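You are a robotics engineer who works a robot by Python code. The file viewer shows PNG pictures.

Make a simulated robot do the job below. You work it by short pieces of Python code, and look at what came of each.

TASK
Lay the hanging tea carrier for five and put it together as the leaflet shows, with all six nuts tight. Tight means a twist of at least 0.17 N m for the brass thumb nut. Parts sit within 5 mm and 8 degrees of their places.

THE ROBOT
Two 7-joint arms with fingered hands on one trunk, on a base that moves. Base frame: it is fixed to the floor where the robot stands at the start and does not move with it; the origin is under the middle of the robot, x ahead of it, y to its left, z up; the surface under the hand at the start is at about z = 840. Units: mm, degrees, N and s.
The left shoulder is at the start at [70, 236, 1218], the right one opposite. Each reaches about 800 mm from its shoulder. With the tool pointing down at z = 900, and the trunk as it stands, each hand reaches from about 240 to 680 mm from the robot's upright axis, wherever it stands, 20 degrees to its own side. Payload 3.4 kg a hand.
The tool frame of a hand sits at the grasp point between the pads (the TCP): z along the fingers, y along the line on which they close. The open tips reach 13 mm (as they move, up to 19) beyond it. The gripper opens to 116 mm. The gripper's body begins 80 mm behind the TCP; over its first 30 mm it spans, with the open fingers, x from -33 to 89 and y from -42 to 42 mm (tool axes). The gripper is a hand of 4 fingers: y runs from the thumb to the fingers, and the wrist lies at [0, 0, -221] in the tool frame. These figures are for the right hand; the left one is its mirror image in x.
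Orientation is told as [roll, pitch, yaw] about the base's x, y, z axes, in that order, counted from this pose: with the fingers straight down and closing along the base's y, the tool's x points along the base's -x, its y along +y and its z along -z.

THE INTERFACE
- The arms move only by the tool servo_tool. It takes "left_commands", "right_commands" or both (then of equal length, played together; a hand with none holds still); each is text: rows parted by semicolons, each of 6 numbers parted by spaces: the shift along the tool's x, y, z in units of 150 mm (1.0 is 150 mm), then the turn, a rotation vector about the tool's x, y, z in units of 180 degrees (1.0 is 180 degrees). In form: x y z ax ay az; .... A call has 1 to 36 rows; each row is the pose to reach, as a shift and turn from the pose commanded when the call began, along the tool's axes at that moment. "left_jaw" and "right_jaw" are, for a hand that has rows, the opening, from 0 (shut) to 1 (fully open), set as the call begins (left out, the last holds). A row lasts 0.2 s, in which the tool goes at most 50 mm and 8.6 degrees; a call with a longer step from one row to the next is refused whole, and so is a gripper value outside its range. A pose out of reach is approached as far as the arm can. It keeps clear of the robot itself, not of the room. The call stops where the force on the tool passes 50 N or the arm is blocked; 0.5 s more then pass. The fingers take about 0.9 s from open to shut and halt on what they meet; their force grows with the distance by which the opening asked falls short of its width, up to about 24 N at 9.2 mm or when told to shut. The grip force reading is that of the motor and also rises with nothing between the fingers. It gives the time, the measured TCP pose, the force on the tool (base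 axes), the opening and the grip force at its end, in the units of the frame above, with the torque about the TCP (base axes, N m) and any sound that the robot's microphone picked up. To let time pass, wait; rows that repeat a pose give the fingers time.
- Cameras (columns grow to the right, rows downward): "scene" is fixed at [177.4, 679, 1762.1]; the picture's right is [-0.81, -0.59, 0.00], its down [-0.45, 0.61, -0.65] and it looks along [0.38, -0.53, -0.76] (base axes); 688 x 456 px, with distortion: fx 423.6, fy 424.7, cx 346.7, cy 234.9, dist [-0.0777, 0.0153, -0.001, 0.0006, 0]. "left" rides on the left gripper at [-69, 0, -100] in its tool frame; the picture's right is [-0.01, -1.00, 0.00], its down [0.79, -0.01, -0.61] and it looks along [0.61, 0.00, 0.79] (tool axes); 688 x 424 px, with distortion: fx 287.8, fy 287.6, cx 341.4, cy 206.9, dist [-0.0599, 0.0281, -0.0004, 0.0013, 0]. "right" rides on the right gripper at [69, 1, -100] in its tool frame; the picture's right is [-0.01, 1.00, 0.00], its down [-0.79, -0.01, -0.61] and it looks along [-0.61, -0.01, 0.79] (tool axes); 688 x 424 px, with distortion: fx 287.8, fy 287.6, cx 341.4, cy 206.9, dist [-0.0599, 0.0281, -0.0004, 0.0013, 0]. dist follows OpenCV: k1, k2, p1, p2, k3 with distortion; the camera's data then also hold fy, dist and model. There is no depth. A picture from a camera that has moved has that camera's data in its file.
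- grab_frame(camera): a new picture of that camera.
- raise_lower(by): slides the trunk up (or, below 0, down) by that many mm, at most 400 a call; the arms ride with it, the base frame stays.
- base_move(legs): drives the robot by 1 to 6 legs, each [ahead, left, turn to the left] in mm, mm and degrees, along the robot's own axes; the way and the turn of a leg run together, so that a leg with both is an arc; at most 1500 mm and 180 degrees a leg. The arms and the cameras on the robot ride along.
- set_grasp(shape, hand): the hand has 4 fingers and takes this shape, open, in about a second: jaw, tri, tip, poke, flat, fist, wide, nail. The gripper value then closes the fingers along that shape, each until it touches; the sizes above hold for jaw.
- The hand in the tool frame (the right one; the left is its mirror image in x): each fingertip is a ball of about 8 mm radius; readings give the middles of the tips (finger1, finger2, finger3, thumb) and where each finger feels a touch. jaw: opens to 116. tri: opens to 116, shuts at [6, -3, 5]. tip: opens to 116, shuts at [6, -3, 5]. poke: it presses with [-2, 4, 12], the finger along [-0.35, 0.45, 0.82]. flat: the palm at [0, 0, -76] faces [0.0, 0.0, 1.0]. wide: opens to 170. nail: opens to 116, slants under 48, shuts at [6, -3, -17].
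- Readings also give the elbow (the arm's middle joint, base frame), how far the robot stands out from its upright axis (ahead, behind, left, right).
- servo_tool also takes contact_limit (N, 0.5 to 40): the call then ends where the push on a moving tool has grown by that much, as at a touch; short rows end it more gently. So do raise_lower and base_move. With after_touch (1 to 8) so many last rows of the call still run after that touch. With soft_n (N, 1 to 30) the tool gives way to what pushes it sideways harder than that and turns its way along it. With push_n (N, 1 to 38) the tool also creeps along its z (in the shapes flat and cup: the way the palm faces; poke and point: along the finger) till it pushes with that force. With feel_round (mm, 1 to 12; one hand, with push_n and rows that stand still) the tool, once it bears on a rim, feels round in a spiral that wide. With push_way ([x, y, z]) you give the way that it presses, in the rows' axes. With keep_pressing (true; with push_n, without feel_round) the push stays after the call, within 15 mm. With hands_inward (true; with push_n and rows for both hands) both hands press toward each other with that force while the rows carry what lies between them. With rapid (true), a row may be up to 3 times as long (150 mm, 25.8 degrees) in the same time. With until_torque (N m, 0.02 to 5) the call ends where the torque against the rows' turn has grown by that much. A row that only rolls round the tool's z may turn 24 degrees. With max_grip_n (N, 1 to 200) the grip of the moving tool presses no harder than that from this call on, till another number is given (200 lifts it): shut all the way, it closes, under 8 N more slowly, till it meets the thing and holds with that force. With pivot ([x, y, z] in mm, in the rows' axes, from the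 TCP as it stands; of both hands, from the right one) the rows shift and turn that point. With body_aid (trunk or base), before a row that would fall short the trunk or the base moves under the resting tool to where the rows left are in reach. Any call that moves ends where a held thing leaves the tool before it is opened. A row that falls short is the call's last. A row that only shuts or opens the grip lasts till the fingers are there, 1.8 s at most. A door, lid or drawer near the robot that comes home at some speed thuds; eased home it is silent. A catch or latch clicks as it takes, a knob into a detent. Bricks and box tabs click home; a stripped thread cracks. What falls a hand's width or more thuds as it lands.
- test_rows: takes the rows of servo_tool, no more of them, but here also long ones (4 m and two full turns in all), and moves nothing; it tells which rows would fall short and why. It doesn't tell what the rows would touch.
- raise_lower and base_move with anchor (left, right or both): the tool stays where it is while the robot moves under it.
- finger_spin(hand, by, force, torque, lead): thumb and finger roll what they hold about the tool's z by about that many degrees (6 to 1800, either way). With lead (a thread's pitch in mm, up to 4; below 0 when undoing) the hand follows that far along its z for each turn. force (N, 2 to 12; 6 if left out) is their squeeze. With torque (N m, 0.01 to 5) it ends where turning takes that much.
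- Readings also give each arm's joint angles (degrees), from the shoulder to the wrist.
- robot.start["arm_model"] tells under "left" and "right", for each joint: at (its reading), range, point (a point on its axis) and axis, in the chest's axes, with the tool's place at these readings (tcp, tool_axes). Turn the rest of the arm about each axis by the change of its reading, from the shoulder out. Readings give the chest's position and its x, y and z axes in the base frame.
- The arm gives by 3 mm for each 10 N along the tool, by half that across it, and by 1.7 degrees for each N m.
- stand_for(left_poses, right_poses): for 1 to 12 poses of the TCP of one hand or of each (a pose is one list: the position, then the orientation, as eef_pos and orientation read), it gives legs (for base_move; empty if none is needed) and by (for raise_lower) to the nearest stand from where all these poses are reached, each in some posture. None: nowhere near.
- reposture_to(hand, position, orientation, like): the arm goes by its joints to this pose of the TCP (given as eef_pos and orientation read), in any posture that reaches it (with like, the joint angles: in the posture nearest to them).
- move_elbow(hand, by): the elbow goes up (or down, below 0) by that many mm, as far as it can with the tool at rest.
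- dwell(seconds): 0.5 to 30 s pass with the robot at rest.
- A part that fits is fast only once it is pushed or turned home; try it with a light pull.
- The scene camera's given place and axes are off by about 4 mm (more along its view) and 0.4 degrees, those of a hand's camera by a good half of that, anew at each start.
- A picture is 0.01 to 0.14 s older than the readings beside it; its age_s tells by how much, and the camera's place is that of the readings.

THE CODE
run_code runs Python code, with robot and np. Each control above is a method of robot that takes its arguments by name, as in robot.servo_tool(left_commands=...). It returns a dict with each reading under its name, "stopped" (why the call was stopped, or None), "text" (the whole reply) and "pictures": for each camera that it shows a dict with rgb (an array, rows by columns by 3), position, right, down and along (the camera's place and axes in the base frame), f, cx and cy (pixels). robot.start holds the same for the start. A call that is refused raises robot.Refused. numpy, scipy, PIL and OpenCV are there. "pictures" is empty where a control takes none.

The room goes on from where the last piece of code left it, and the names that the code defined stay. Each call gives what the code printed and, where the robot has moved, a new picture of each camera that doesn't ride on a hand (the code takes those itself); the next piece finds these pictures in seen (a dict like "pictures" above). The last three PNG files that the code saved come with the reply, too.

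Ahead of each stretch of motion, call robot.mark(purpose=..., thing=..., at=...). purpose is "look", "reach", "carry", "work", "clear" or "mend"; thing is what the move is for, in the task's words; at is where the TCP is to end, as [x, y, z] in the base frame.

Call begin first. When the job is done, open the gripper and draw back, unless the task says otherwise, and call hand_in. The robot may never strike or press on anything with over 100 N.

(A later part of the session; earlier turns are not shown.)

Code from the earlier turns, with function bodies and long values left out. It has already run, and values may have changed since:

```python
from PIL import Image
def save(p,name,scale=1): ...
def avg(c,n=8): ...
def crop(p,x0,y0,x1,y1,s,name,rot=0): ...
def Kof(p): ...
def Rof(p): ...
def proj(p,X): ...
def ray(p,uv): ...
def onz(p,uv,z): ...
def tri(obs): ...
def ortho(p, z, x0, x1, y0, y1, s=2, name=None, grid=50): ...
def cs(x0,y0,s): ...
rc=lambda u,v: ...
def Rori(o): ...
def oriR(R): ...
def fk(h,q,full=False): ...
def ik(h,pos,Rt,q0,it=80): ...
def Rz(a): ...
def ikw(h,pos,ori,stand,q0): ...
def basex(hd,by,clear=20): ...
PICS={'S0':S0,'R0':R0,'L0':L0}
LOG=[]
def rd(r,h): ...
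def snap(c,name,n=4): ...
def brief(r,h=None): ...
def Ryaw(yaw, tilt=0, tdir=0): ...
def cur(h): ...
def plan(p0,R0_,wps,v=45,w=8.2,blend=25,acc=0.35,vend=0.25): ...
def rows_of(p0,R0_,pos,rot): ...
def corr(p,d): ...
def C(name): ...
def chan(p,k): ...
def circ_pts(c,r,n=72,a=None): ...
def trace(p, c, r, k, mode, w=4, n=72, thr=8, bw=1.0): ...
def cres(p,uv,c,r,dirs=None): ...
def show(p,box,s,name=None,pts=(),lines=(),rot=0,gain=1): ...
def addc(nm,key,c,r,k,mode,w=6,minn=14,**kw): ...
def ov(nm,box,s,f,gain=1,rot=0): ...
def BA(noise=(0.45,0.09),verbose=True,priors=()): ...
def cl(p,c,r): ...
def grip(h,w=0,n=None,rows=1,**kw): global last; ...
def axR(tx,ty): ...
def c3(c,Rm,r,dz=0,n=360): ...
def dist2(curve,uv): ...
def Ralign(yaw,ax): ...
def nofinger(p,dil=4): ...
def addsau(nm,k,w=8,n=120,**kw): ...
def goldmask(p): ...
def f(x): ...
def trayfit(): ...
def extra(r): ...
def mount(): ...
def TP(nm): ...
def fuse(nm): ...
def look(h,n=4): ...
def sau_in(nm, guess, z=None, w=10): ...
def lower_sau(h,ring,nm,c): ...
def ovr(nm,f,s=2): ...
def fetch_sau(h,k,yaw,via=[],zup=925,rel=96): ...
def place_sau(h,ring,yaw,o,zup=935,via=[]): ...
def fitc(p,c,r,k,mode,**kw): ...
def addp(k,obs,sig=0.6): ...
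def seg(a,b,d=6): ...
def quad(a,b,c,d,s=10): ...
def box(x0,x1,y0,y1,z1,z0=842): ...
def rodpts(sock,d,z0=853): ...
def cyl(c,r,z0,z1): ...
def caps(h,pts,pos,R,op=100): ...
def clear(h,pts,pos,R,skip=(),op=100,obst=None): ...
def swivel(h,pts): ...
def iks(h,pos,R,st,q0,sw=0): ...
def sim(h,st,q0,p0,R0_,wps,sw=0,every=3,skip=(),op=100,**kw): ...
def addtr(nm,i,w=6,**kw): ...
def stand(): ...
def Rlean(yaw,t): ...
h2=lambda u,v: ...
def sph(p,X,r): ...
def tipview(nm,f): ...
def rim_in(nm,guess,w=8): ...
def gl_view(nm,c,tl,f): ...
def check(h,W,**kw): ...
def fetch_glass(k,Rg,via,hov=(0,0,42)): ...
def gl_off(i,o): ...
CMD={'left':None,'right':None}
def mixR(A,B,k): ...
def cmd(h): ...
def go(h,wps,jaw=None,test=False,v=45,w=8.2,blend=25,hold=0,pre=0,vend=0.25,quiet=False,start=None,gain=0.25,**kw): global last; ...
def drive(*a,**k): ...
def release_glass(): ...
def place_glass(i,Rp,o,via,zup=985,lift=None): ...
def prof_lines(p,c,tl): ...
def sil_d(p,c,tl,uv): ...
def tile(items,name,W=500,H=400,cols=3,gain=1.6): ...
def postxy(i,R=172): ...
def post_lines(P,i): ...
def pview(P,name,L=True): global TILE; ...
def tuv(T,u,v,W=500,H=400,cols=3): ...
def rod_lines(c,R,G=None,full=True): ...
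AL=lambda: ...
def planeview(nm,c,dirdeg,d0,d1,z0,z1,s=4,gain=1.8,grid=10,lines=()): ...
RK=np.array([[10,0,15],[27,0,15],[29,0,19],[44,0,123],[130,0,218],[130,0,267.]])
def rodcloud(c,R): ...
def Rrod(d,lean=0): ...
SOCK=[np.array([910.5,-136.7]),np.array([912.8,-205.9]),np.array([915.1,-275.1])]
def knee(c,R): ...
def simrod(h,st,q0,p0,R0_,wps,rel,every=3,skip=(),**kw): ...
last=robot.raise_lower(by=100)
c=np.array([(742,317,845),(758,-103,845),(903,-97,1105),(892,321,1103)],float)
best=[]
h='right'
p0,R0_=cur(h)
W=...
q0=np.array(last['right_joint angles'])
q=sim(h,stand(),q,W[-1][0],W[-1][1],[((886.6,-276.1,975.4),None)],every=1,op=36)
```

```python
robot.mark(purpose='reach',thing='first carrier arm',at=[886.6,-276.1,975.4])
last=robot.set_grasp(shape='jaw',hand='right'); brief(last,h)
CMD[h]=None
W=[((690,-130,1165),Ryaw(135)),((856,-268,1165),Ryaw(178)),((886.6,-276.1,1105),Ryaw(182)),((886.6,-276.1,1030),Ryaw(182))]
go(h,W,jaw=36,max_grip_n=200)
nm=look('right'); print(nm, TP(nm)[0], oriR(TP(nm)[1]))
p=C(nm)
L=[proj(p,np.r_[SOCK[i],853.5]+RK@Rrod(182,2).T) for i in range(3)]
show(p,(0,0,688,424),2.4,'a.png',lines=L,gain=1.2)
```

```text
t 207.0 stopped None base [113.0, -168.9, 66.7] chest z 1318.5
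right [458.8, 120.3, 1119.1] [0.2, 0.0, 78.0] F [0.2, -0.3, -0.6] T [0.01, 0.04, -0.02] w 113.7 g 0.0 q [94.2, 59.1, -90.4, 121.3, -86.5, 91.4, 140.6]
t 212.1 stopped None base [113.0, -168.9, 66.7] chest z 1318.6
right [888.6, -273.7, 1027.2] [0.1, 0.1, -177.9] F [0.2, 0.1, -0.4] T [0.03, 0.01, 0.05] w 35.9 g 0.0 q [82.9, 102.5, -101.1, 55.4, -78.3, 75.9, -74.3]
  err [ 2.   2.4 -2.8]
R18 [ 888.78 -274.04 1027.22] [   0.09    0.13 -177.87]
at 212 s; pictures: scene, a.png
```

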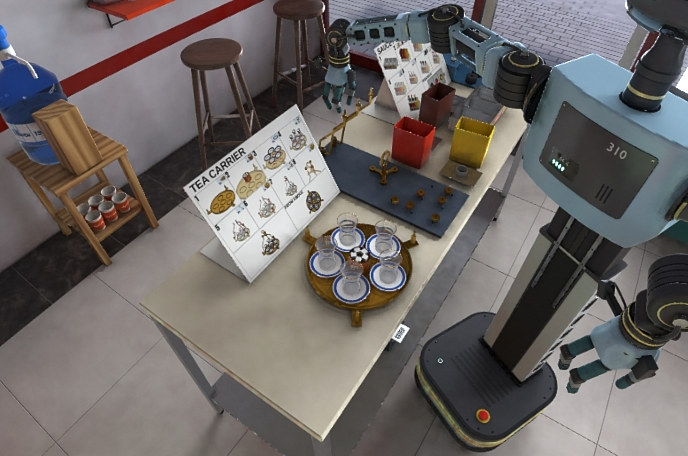

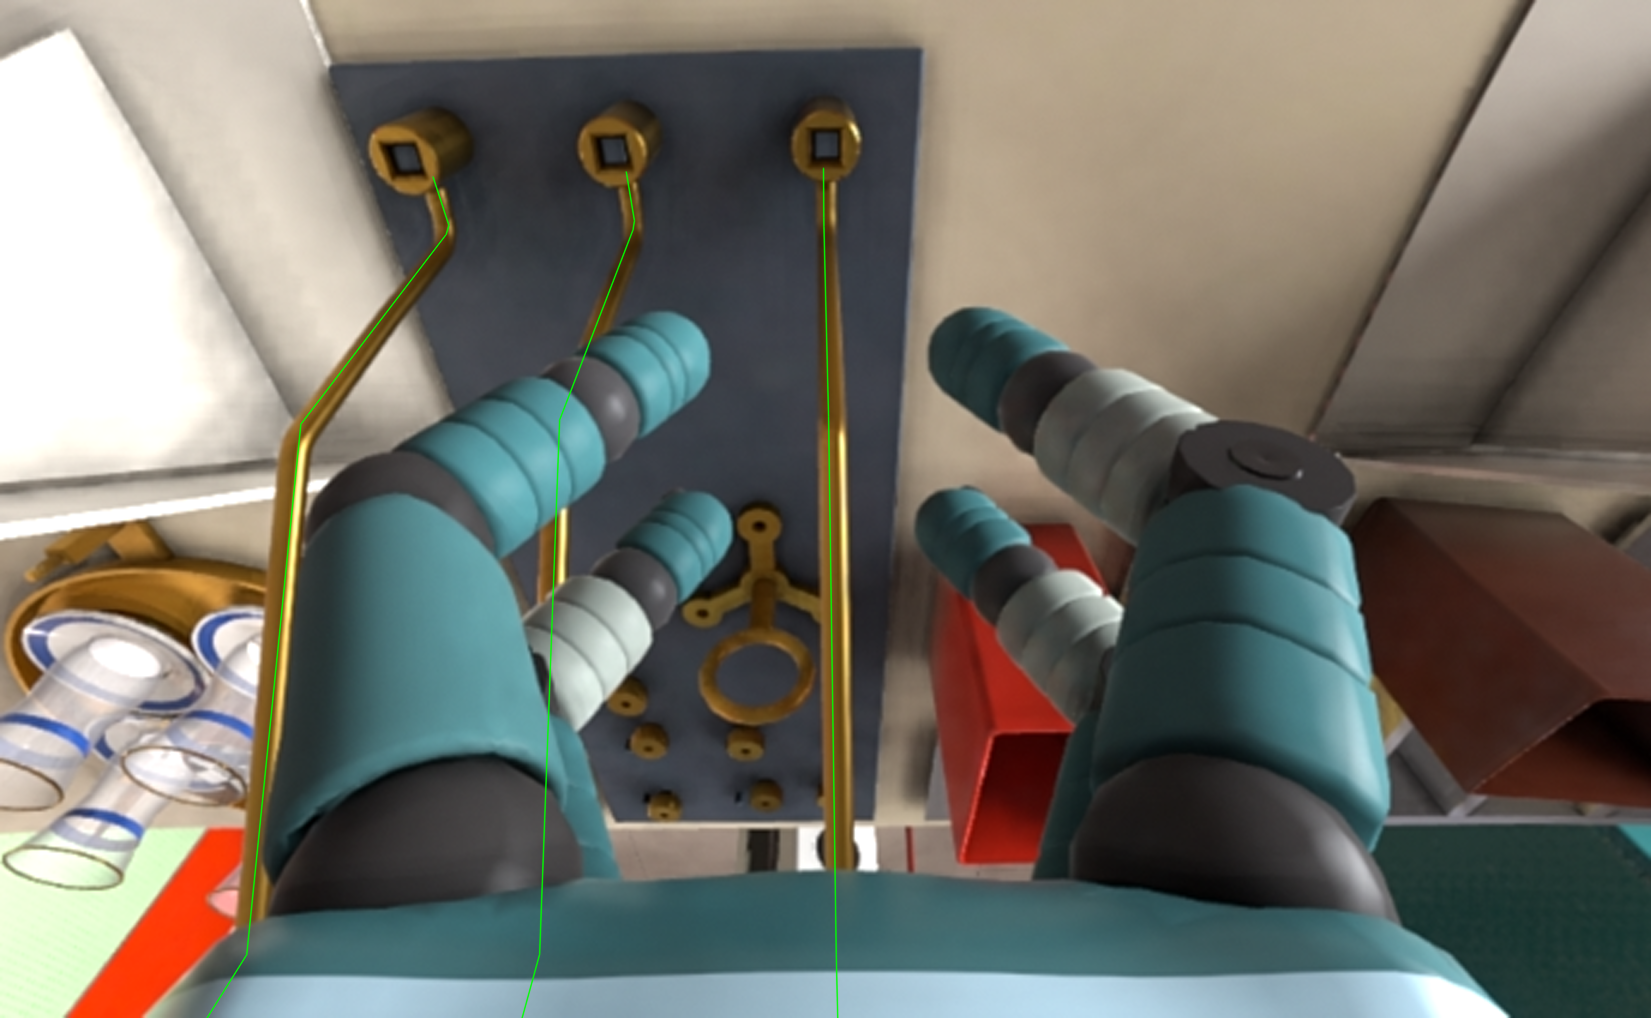

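```python
a=show(C('R18'),(100,30,380,210),6,None,gain=1.4)
Image.fromarray(a).save('a.png')
show(C('R8'),(310,230,480,380),8,'b.png',gain=1.4)
```

```text
at 212 s; pictures: a.png, b.png
```

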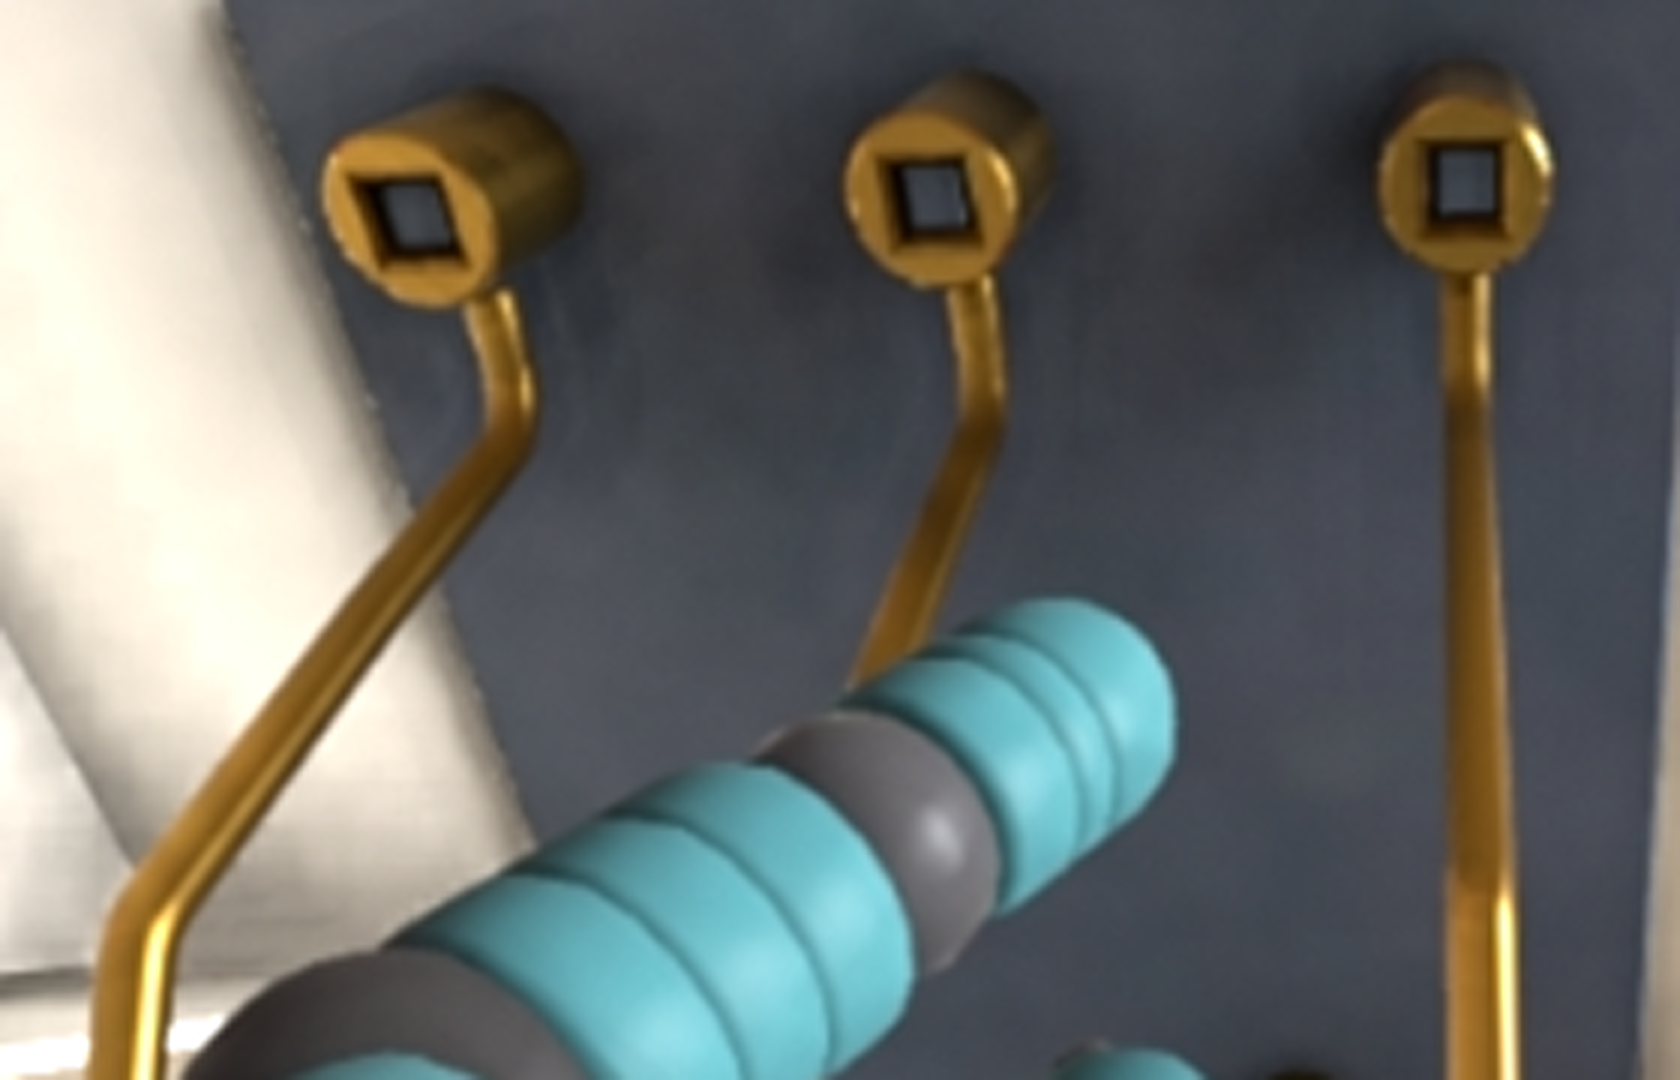

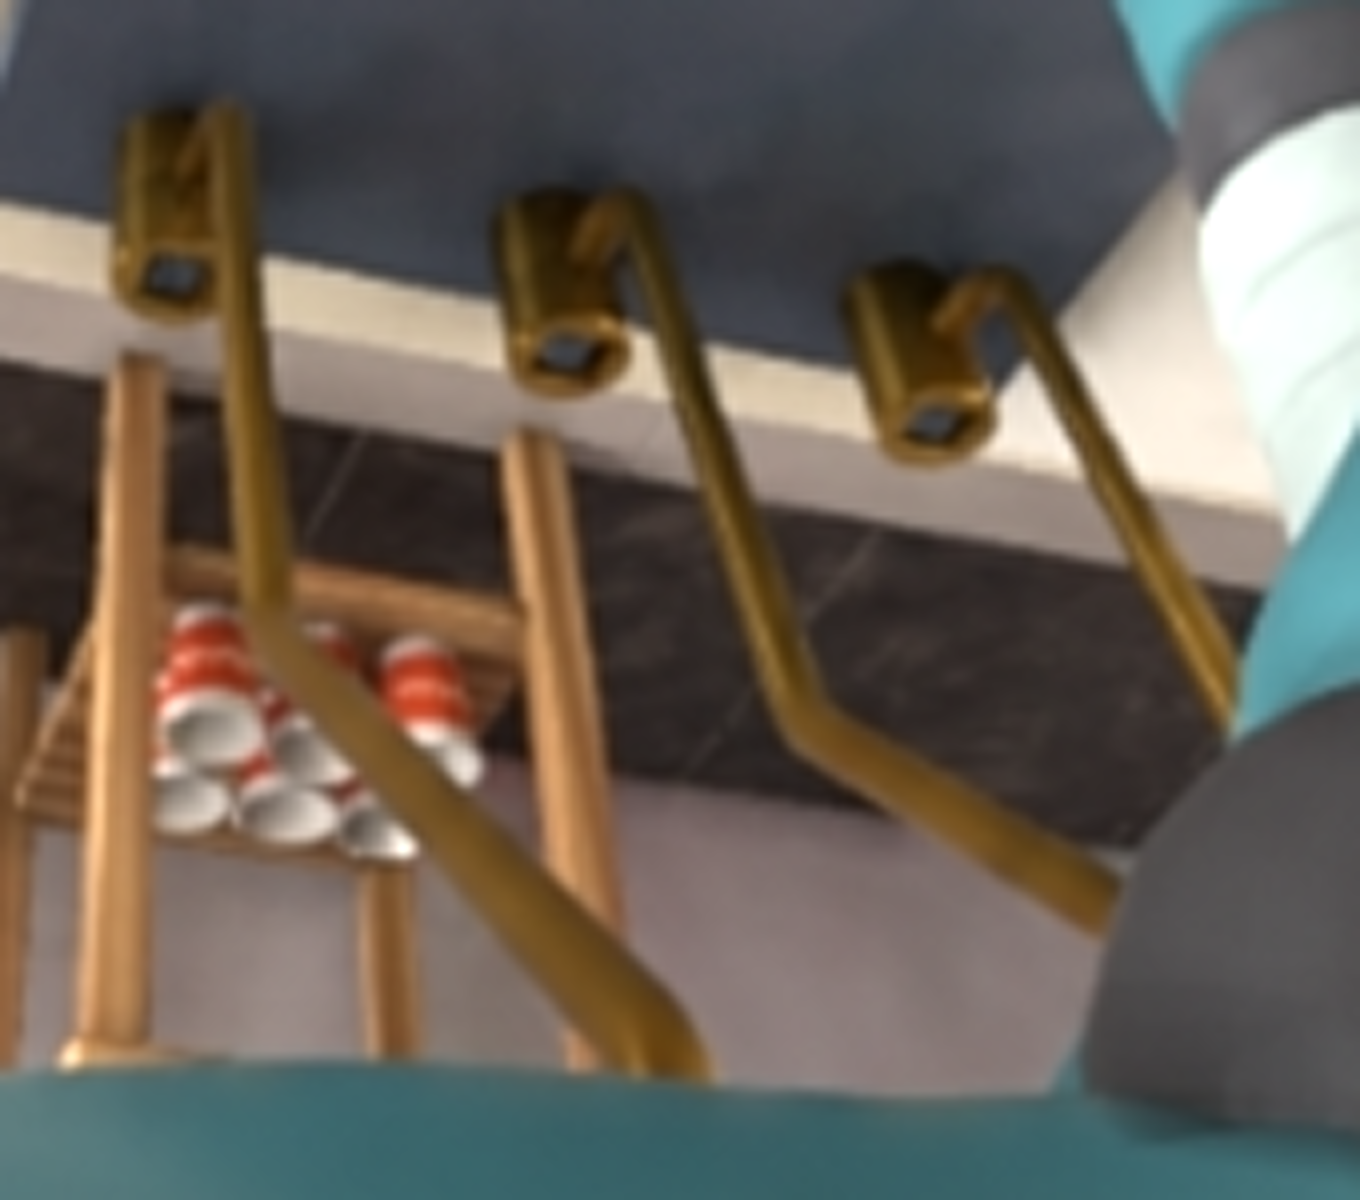

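```python
f18=lambda u,v:(C('R18'),(100+u/6-.5,30+v/6-.5))
f8=lambda u,v:(C('R8'),(310+u/8-.5,230+v/8-.5))
f5=lambda u,v:(C('R5'),(150+(1650-u)/5-.5,120+(1100-v)/5-.5))
ST=[]
for a,b in (((410,218),(935,420)),((930,197),(567,352)),((1465,185),(172,275))):
    X,e=tri([f18(*a),f8(*b)]); ST.append(X); print('sleeve top',X,e)
print('knee3',tri([f18(1483,890),f8(268,630)]),tri([f18(1483,890),f8(268,630),f5(1065,405)]))
print('knee1',tri([f18(140,925),f5(612,420)]))
print('knee2',tri([f8(803,725),f5(843,410)]))
print([np.r_[SOCK[i],853.5]+RK[3]@Rrod(182,2).T for i in range(3)])
print(last['right_fingertips'])
```

```text
sleeve top [ 908.14 -135.62  879.93] [[0.7, -0.2], [0.4, 0.2]]
sleeve top [ 911.33 -205.88  880.18] [[0.6, -0.2], [0.3, 0.1]]
sleeve top [ 913.95 -276.27  880.43] [[0.5, -0.1], [0.3, 0.0]]
knee3 (array([ 865.29, -277.98,  977.85]), [[0.0, -0.0], [0.0, 0.0]]) (array([ 865.4 , -278.01,  978.02]), [[0.1, -0.0], [-0.0, 0.2], [0.0, -0.1]])
knee1 (array([ 859.28, -137.4 ,  978.8 ]), [[-1.2, -0.1], [-0.3, -0.2]])
knee2 (array([ 862.05, -208.08,  979.5 ]), [[-0.1, 0.3], [0.0, -0.2]])
[array([ 862.26, -138.38,  974.89]), array([ 864.56, -207.58,  974.89]), array([ 866.86, -276.78,  974.89])]
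[[19.0, 25.9, 4.9], [-19.0, 25.9, 4.5], [-18.7, -26.2, 5.2], [18.6, -25.7, 3.9]]
at 212 s; pictures: none, as the robot has not moved
```

```python
KN={3:np.array([865.3,-278.0,977.7]),2:np.array([862.2,-207.9,978.2]),1:np.array([859.2,-137.6,978.2])}
FP=np.array([-19,0,5.])
Rg=Ryaw(182.2); pg=KN[3]-Rg@FP; print(pg)
go(h,[(pg,Rg)],jaw=24,v=20,start=TP('R18'))
nm=look('right'); print(nm, TP(nm)[0], oriR(TP(nm)[1])); pt,Rt=TP(nm); print('knee in tool',Rt.T@(KN[3]-pt), last['right_fingertips'])
p=C(nm)
show(p,(200,0,490,300),4,'a.png',pts=[proj(p,KN[3]),proj(p,pt+Rt@FP),proj(p,np.array(ST))],gain=1.3)
```

```text
[ 884.29 -277.27  982.7 ]
t 213.5 stopped None base [113.0, -168.9, 66.7] chest z 1315.4
right [883.0, -278.1, 983.6] [0.0, 0.1, -177.9] F [0.0, 0.1, -0.2] T [0.02, 0.0, 0.0] w 24.1 g 0.1 q [81.6, 100.6, -109.8, 54.2, -71.5, 68.4, -75.7]
  err [-1.29 -0.83  0.9 ]
R19 [ 883.28 -277.96  983.67] [   0.03    0.13 -177.83]
knee in tool [-17.98  -0.65   5.93] [[18.9, 19.7, 5.0], [-19.1, 19.2, 5.9], [-19.0, -18.9, 4.2], [18.9, -20.4, 3.9]]
at 213 s; pictures: scene, a.png
```

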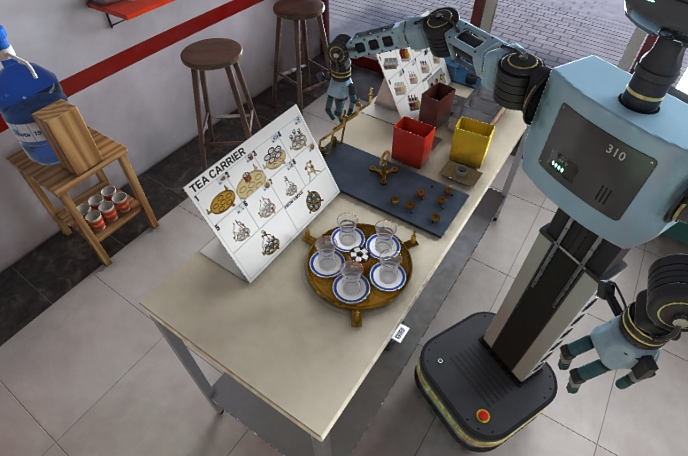

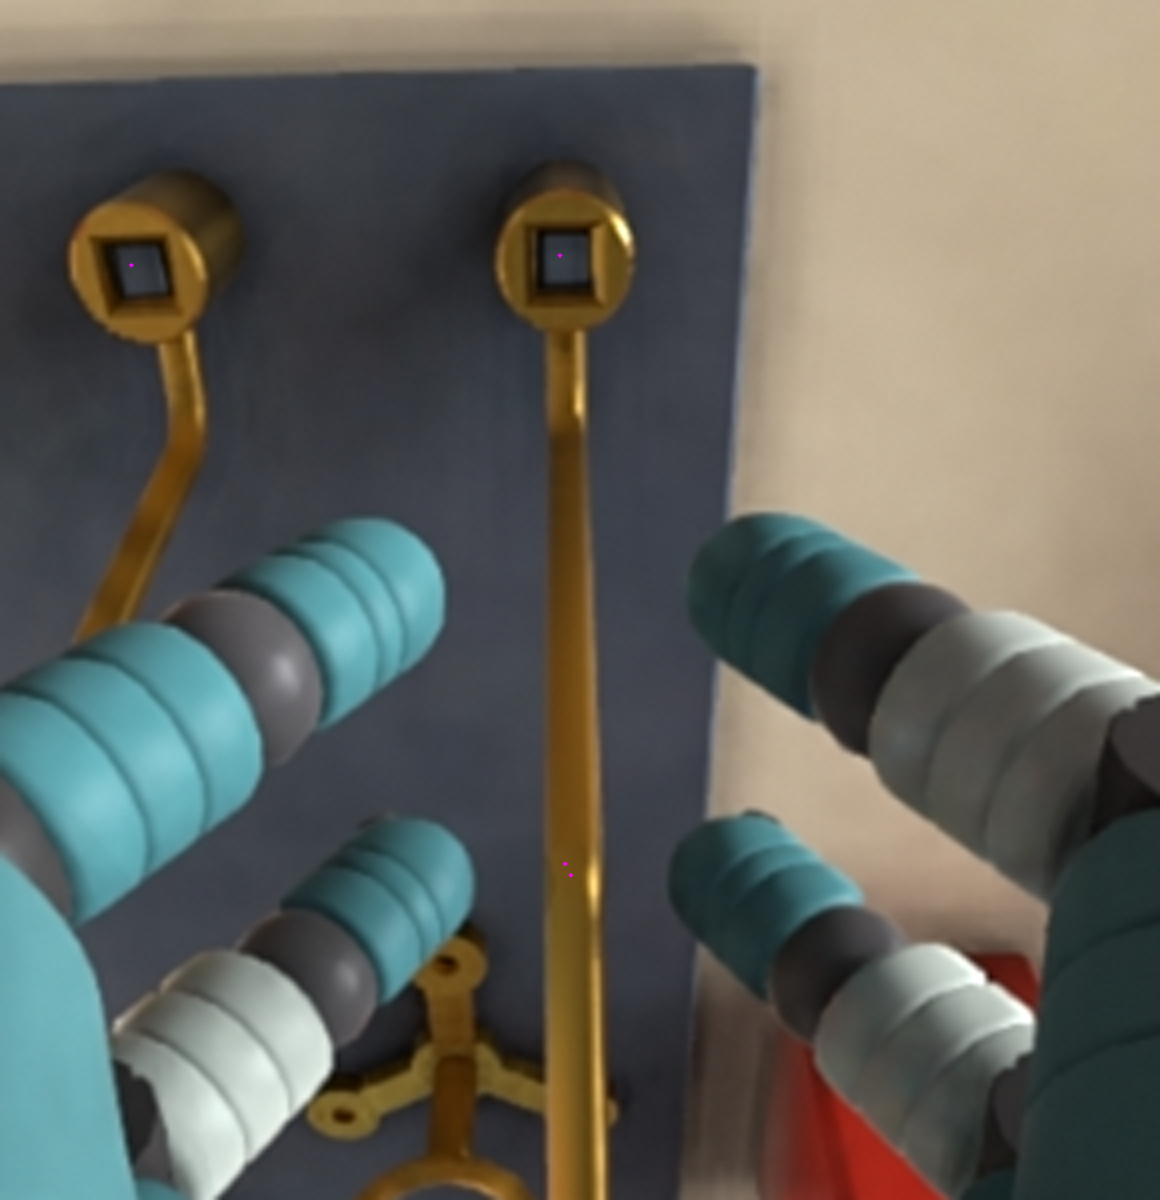

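```python
grip(h,0,rows=2)
nm=look('right'); print(nm, TP(nm)[0], oriR(TP(nm)[1])); pt,Rt=TP(nm); print('knee in tool',Rt.T@(KN[3]-pt))
print(last['text'])
p=C(nm)
show(p,(200,0,490,300),4,'a.png',pts=[proj(p,KN[3]),proj(p,pt+Rt@FP),proj(p,np.array(ST))],gain=1.3)
```

```text
t 215.2 stopped None base [113.0, -168.9, 66.7] chest z 1316.3
right [885.6, -276.3, 983.4] [0.1, 0.2, -177.8] F [3.5, 0.1, -0.9] T [-0.01, -0.03, 0.01] w 1.5 g 23.8 q [81.5, 100.6, -109.7, 54.3, -71.5, 68.3, -75.7]
  tips [[18.5, 4.8, 3.0], [-18.8, 7.4, 3.0], [-19.0, -6.7, 4.3], [19.7, -4.9, 2.9]] {'right_touch': [None, [-20.8, 3.2, 3.9], [-20.9, -2.7, 4.2], None]}
R20 [ 885.57 -277.21  983.33] [   0.11    0.17 -177.78]
knee in tool [-20.3   -0.01   5.56]
time: 215.2
left_eef_pos: [13.4, 250.8, 1151.6]
left_orientation: [0.1, 0.1, -50.8]
left_ft_force: [-0.4, 0.0, -1.0]
left_mean force: [0.19, -0.01, -0.07]
left_wrist_torque: [-0.01, -0.01, -0.02]
left_grip_width: 62.5
left_finger_force: 0.1
left_shape: jaw
left_fingertips: [[-19.0, 40.1, 3.9], [19.0, 40.5, 4.5], [19.2, -39.8, 3.8], [-19.4, -39.9, 4.2]]
left_joint angles: [56.4, 72.1, -41.9, 133.6, 93.5, -108.0, 30.4]
left_elbow: [-271.5, 177.2, 1275.4]
right_eef_pos: [885.6, -276.3, 983.4]
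right_orientation: [0.1, 0.2, -177.8]
right_ft_force: [3.5, 0.1, -0.9]
right_mean force: [0.83, -0.04, -0.11]
right_wrist_torque: [-0.01, -0.03, 0.01]
right_grip_width: 1.5
right_finger_force: 23.8
right_shape: jaw
right_fingertips: [[18.5, 4.8, 3.0], [-18.8, 7.4, 3.0], [-19.0, -6.7, 4.3], [19.7, -4.9, 2.9]]
right_touch: [-, [-20.8, 3.2, 3.9], [-20.9, -2.7, 4.2], -]
right_joint angles: [81.5, 100.6, -109.7, 54.3, -71.5, 68.3, -75.7]
right_elbow: [598.2, -331.3, 1309.0]
right joints allow a turn about the tool's z of: [250.0, -90.0]
trunk travel left (down, up): [-826.0, 114.0]
robot x, y, heading: [113.0, -168.9, 66.7]
stands out: [420.0, 263.0, 560.0, 840.0]
chest position: [116.1, -169.5, 1316.3]
chest axes: [[0.3978, 0.9175, -0.0017], [-0.9175, 0.3978, 0.002], [0.0024, 0.0007, 1.0]]
at 215 s; pictures: scene, a.png
```

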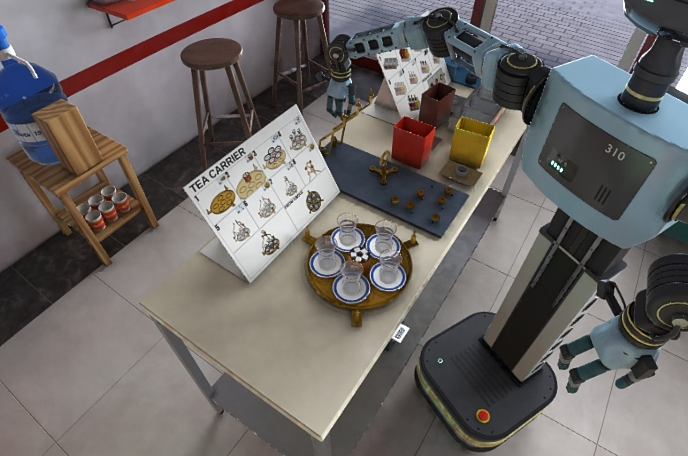

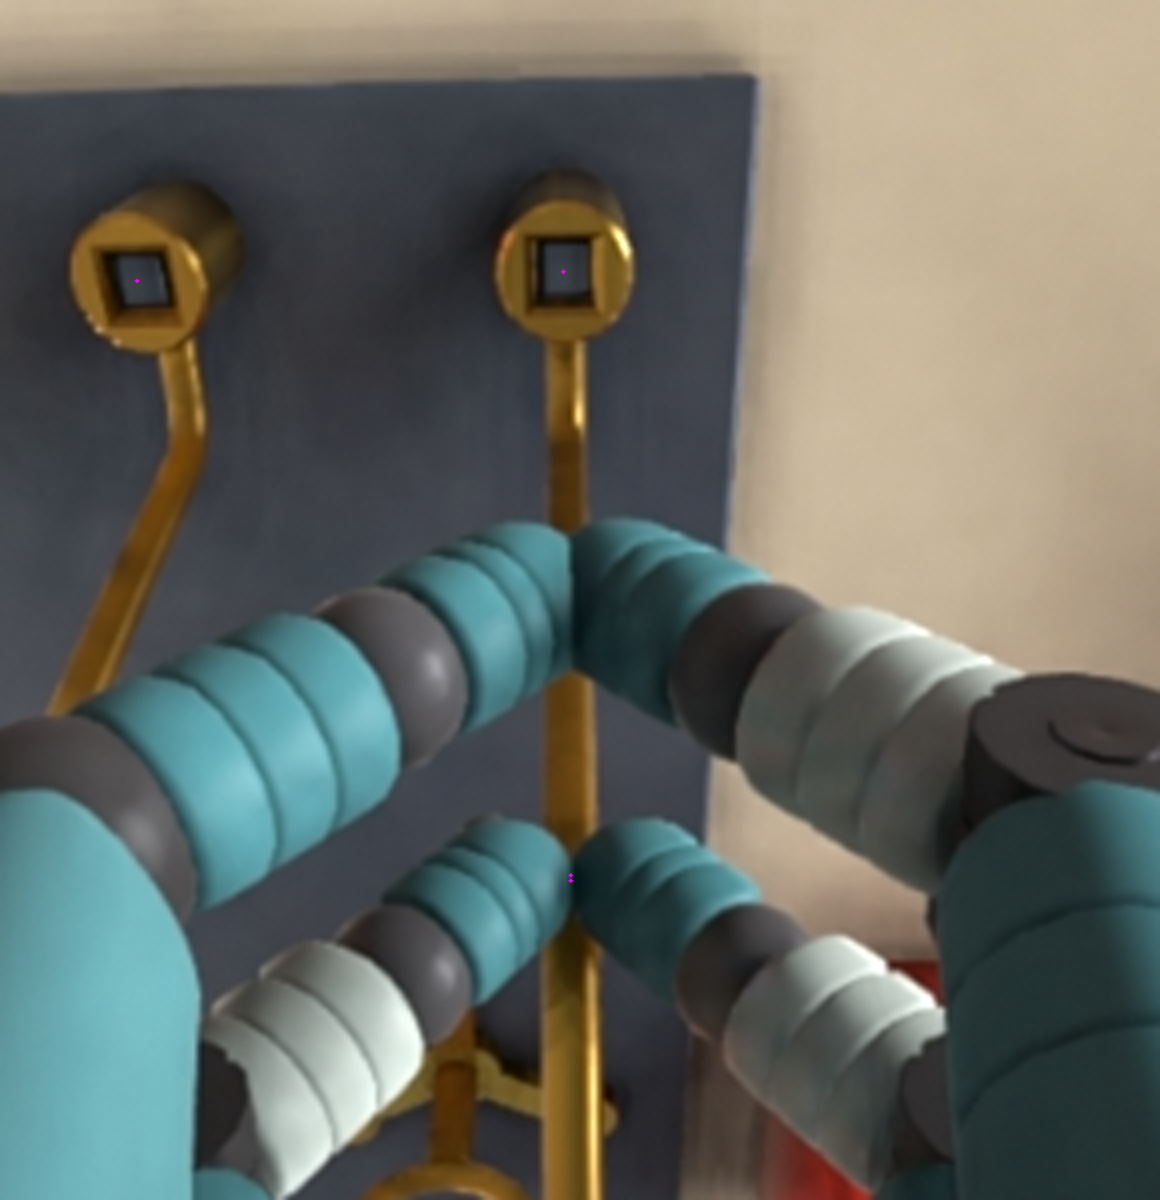

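```python
for k in range(2):
    last=robot.dwell(seconds=1.0); print(last['time'],last['right_eef_pos'],last['right_ft_force'],last.get('right_mean force'),last['right_wrist_torque'],last['right_fingertips'],last.get('right_touch'),last['right_grip_width'],last['chest position'])
nm=look('right'); pt,Rt=TP(nm); print(nm,pt,'knee in tool',Rt.T@(KN[3]-pt))
p=C(nm)
a=show(C('R19'),(290,20,400,300),4,None,gain=1.3); b=show(C('R20'),(290,20,400,300),4,None,gain=1.3); c=show(p,(290,20,400,300),4,None,gain=1.3)
Image.fromarray(np.hstack([a,b,c])).save('a.png')
```

```text
216.2 [885.6, -276.3, 983.4] [4.4, 0.9, -0.5] [3.83, 0.01, -0.73] [0.0, -0.08, 0.01] [[18.5, 4.8, 3.0], [-18.8, 7.4, 3.0], [-19.0, -6.7, 4.3], [19.7, -4.9, 2.9]] [None, [-21.5, 2.5, 4.2], [-21.4, -3.1, 4.4], None] 1.5 [116.1, -169.5, 1316.3]
217.2 [885.6, -276.4, 983.4] [3.7, -0.9, -0.6] [4.01, -0.16, -0.81] [0.03, -0.05, -0.01] [[18.5, 4.8, 3.0], [-18.8, 7.4, 3.0], [-19.0, -6.7, 4.3], [19.7, -4.9, 2.9]] [None, [-20.5, 3.2, 3.9], [-21.3, -3.1, 4.0], None] 1.5 [116.1, -169.5, 1316.3]
R21 [ 885.55 -277.3   983.3 ] knee in tool [-20.28  -0.08   5.53]
at 217 s; pictures: scene, a.png
```

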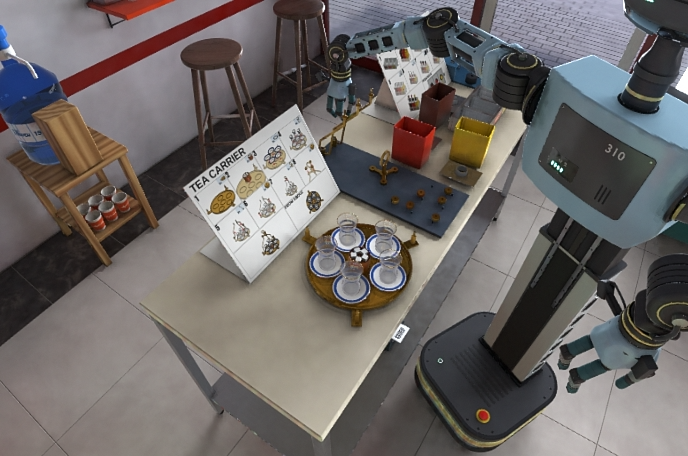

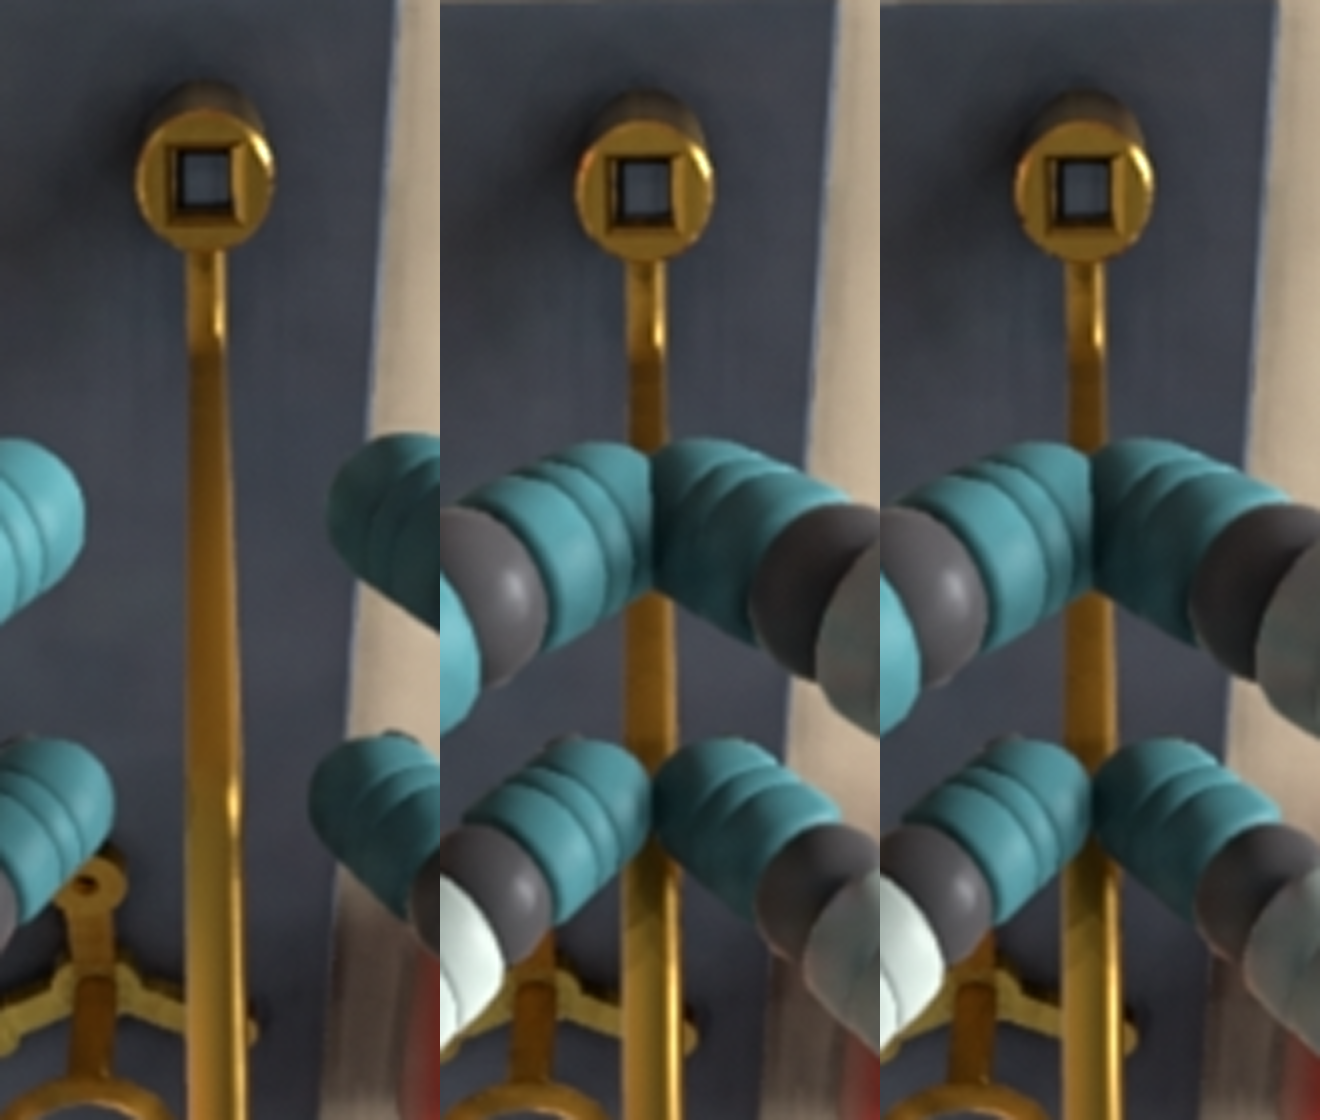

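```python
robot.mark(purpose='mend',thing='first carrier arm',at=[882.2,-277.2,981.5])
print(cmd(h)[0])
pc,Rc=cmd(h)
go(h,[(pc+np.array([-1.9,0,-1.3]),Rc)],jaw=12,hold=2,gain=0)
print(last['right_fingertips'])
```

```text
[ 883.96 -277.48  982.93]
t 218.3 stopped None base [112.9, -168.9, 66.7] chest z 1315.4
right [881.3, -275.0, 983.2] [0.1, 0.1, -177.9] F [0.6, 1.3, -0.4] T [-0.01, 0.03, -0.03] w 11.8 g 0.0 q [81.4, 100.7, -109.9, 54.8, -71.4, 68.0, -75.4]
  err [-0.76  2.48  1.57]
[[18.8, 14.9, 5.4], [-19.0, 15.2, 4.9], [-19.3, -14.2, 4.9], [18.8, -14.2, 5.0]]
at 218 s; pictures: scene
```

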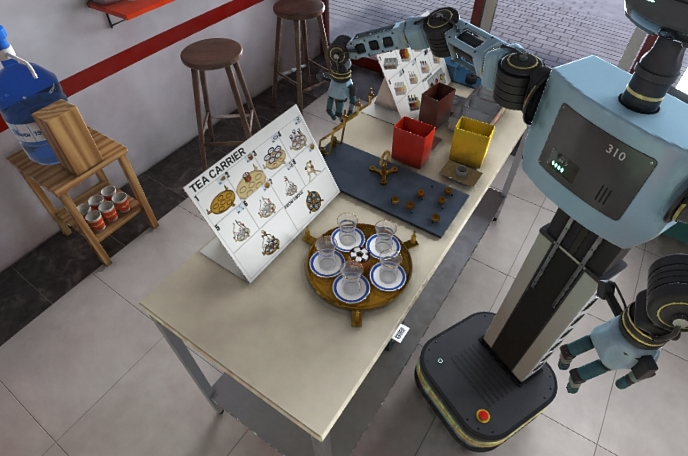

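```python
nm=look('right'); pt,Rt=TP(nm); print(nm,pt,'knee in tool',Rt.T@(KN[3]-pt))
p=C(nm)
ims=[show(C(k),(230,20,400,300),3,None,gain=1.3,pts=[proj(C(k),np.array(ST)),proj(C(k),KN[3])]) for k in ('R19','R20',nm)]
Image.fromarray(np.hstack(ims)).save('a.png')
# earlier touches, to learn the pads' give
import re
n=0
for t in LOG:
    m=re.search(r'(left|right)_touch: (.*)',t)
    if m:
        hh=m.group(1); print(hh,re.search(hh+r'_finger_force: (.*)',t).group(1),re.search(hh+r'_grip_width: (.*)',t).group(1),re.search(hh+r'_fingertips: (.*)',t).group(1),m.group(2)); n+=1
    if n>14: break
```

```text
R22 [ 881.77 -276.15  982.39] knee in tool [-16.54   1.22   4.67]
left 11.4 41.1 [[-18.8, 29.6, 5.9], [19.3, 28.7, 4.1], [19.8, -25.4, 3.5], [-19.0, -26.9, 4.0]] [[-16.1, 24.1, 3.7], [15.0, 25.5, 4.2], [15.9, -22.5, 3.0], [-15.8, -21.8, 3.6]]
left 12.2 40.6 [[-18.8, 29.6, 5.9], [19.3, 28.7, 4.1], [19.8, -25.4, 3.5], [-19.0, -26.9, 4.0]] [[-15.9, 25.3, 4.3], [14.4, 25.2, 4.4], [16.0, -21.5, 3.7], [-16.7, -22.7, 4.4]]
left 11.2 41.1 [[-18.5, 30.3, 3.5], [19.3, 28.7, 4.1], [19.8, -25.4, 3.5], [-19.0, -26.9, 4.0]] [[-15.8, 24.4, 4.1], [14.8, 25.1, 4.5], [15.6, -22.3, 3.7], [-16.5, -22.8, 3.9]]
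left 8.1 83.3 [[-18.8, 50.9, 5.8], [18.9, 49.6, 4.7], [18.2, -48.4, 5.8], [-19.1, -49.3, 4.9]] [[-15.2, 46.1, 4.9], [17.7, 44.8, 3.9], [16.3, -42.7, 4.1], [-16.7, -43.8, 3.8]]
left 8.0 84.2 [[-18.8, 50.9, 5.8], [18.9, 49.6, 4.7], [18.2, -48.4, 5.8], [-19.1, -49.3, 4.9]] [[-16.5, 45.8, 4.2], [16.5, 45.4, 4.1], [16.7, -42.9, 3.7], [-17.6, -44.0, 4.4]]
left 8.2 84.5 [[-18.8, 50.9, 5.8], [18.9, 49.6, 4.7], [18.2, -48.4, 5.8], [-19.1, -49.3, 4.9]] [[-16.3, 46.2, 3.9], [17.1, 44.8, 3.2], [16.2, -42.9, 4.1], [-17.7, -43.7, 4.0]]
left 8.0 86.1 [[-19.1, 49.3, 5.2], [19.1, 49.5, 5.2], [19.3, -49.9, 5.7], [-18.8, -51.6, 4.9]] [[-16.2, 43.7, 2.6], [16.0, 44.1, 3.6], [15.5, -45.8, 3.7], [-16.5, -45.3, 2.6]]
left 8.4 86.2 [[-18.6, 48.8, 5.5], [19.3, 48.8, 4.9], [19.3, -49.9, 5.7], [-18.8, -49.3, 5.1]] [[-16.5, 43.3, 3.3], [16.2, 43.3, 3.4], [17.3, -46.4, 2.4], [-16.3, -45.0, 2.8]]
left 7.7 86.1 [[-18.6, 48.8, 5.5], [19.3, 48.8, 4.9], [19.3, -49.9, 5.7], [-18.8, -49.3, 5.1]] [[-16.5, 43.1, 3.4], [16.3, 44.2, 4.7], [17.6, -45.0, 3.6], [-16.8, -44.8, 2.5]]
left 8.4 86.1 [[-19.2, 49.6, 5.4], [19.4, 49.7, 4.6], [18.3, -48.8, 4.9], [-18.9, -49.3, 4.7]] [[-15.7, 45.6, 2.9], [15.9, 45.0, 3.2], [16.6, -44.2, 3.2], [-16.5, -45.2, 3.2]]
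left 7.7 84.4 [[-18.5, 49.0, 5.2], [18.8, 48.9, 5.0], [18.3, -48.8, 4.9], [-19.2, -49.3, 5.7]] [[-16.1, 45.0, 2.6], [16.6, 43.8, 3.1], [16.5, -44.6, 3.0], [-17.4, -44.1, 2.7]]
left 8.1 85.4 [[-18.5, 49.0, 5.2], [18.8, 48.9, 5.0], [18.3, -48.8, 4.9], [-19.0, -50.0, 5.1]] [[-16.6, 44.9, 3.1], [15.5, 44.1, 3.4], [17.6, -44.3, 3.1], [-16.0, -44.6, 2.7]]
left 7.6 85.4 [[-18.6, 50.5, 5.1], [19.7, 49.1, 5.2], [18.8, -50.5, 4.6], [-19.0, -51.1, 4.6]] [[-15.9, 45.5, 3.2], [16.7, 44.2, 3.8], [16.1, -45.6, 2.6], [-16.9, -43.4, 4.5]]
left 7.5 84.1 [[-19.3, 49.3, 5.8], [19.7, 49.1, 5.2], [18.8, -50.5, 4.6], [-19.6, -48.1, 4.9]] [[-16.1, 45.0, 2.9], [17.7, 44.1, 3.6], [15.8, -44.8, 2.8], [-17.5, -44.1, 2.6]]
left 7.9 83.6 [[-19.4, 49.8, 4.8], [19.3, 49.5, 4.1], [19.4, -49.6, 5.3], [-19.6, -48.1, 4.9]] [[-16.3, 45.4, 3.0], [16.5, 45.0, 2.8], [16.3, -43.7, 2.0], [-17.4, -44.7, 3.1]]
at 218 s; pictures: a.png
```

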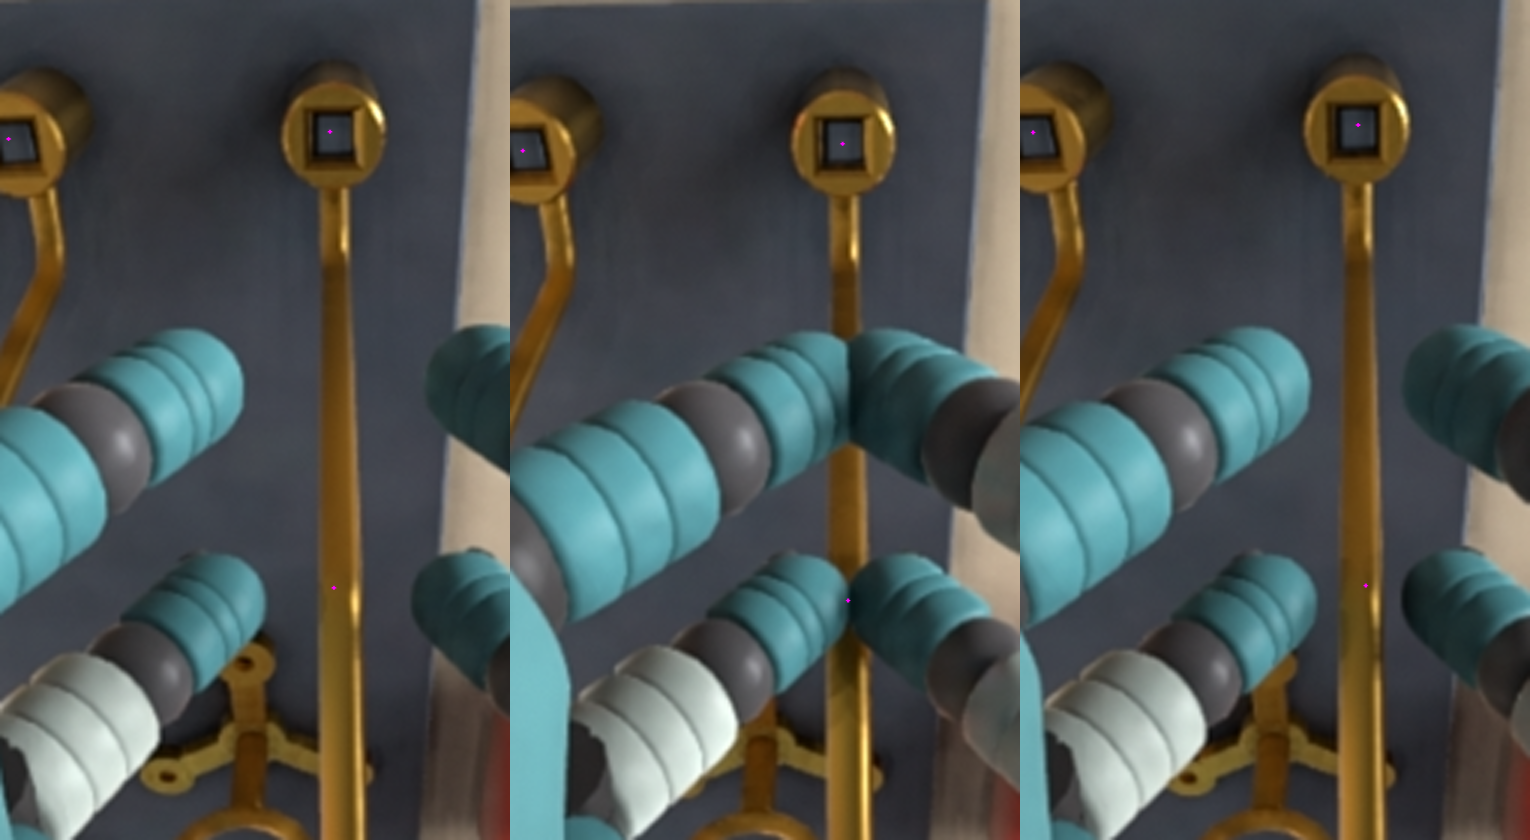

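```python
grip(h,0,rows=2)
print(last.get('right_mean force'))
nm=look('right'); pt,Rt=TP(nm); print(nm,pt,'knee in tool',Rt.T@(KN[3]-pt))
p=C(nm)
show(p,(200,0,490,300),4,'a.png',pts=[proj(p,KN[3]),proj(p,np.array(ST))],gain=1.3)
```

```text
t 219.6 stopped None base [113.0, -168.9, 66.7] chest z 1315.4
right [881.3, -275.0, 983.0] [0.1, 0.1, -177.8] F [-0.2, 0.1, -2.0] T [-0.03, 0.01, -0.05] w 0.3 g 23.9 q [81.4, 100.7, -109.9, 54.9, -71.5, 67.9, -75.3]
  tips [[19.8, 5.7, 3.5], [-19.4, 6.4, 5.3], [-19.3, -9.1, 4.3], [18.7, -4.1, 2.6]] {'right_touch': [None, [-18.4, 2.9, 4.6], [-18.2, -3.7, 4.4], None]}
[-0.23, -0.12, -0.07]
R23 [ 881.79 -276.18  982.23] knee in tool [-16.55   1.18   4.51]
at 220 s; pictures: scene, a.png
```

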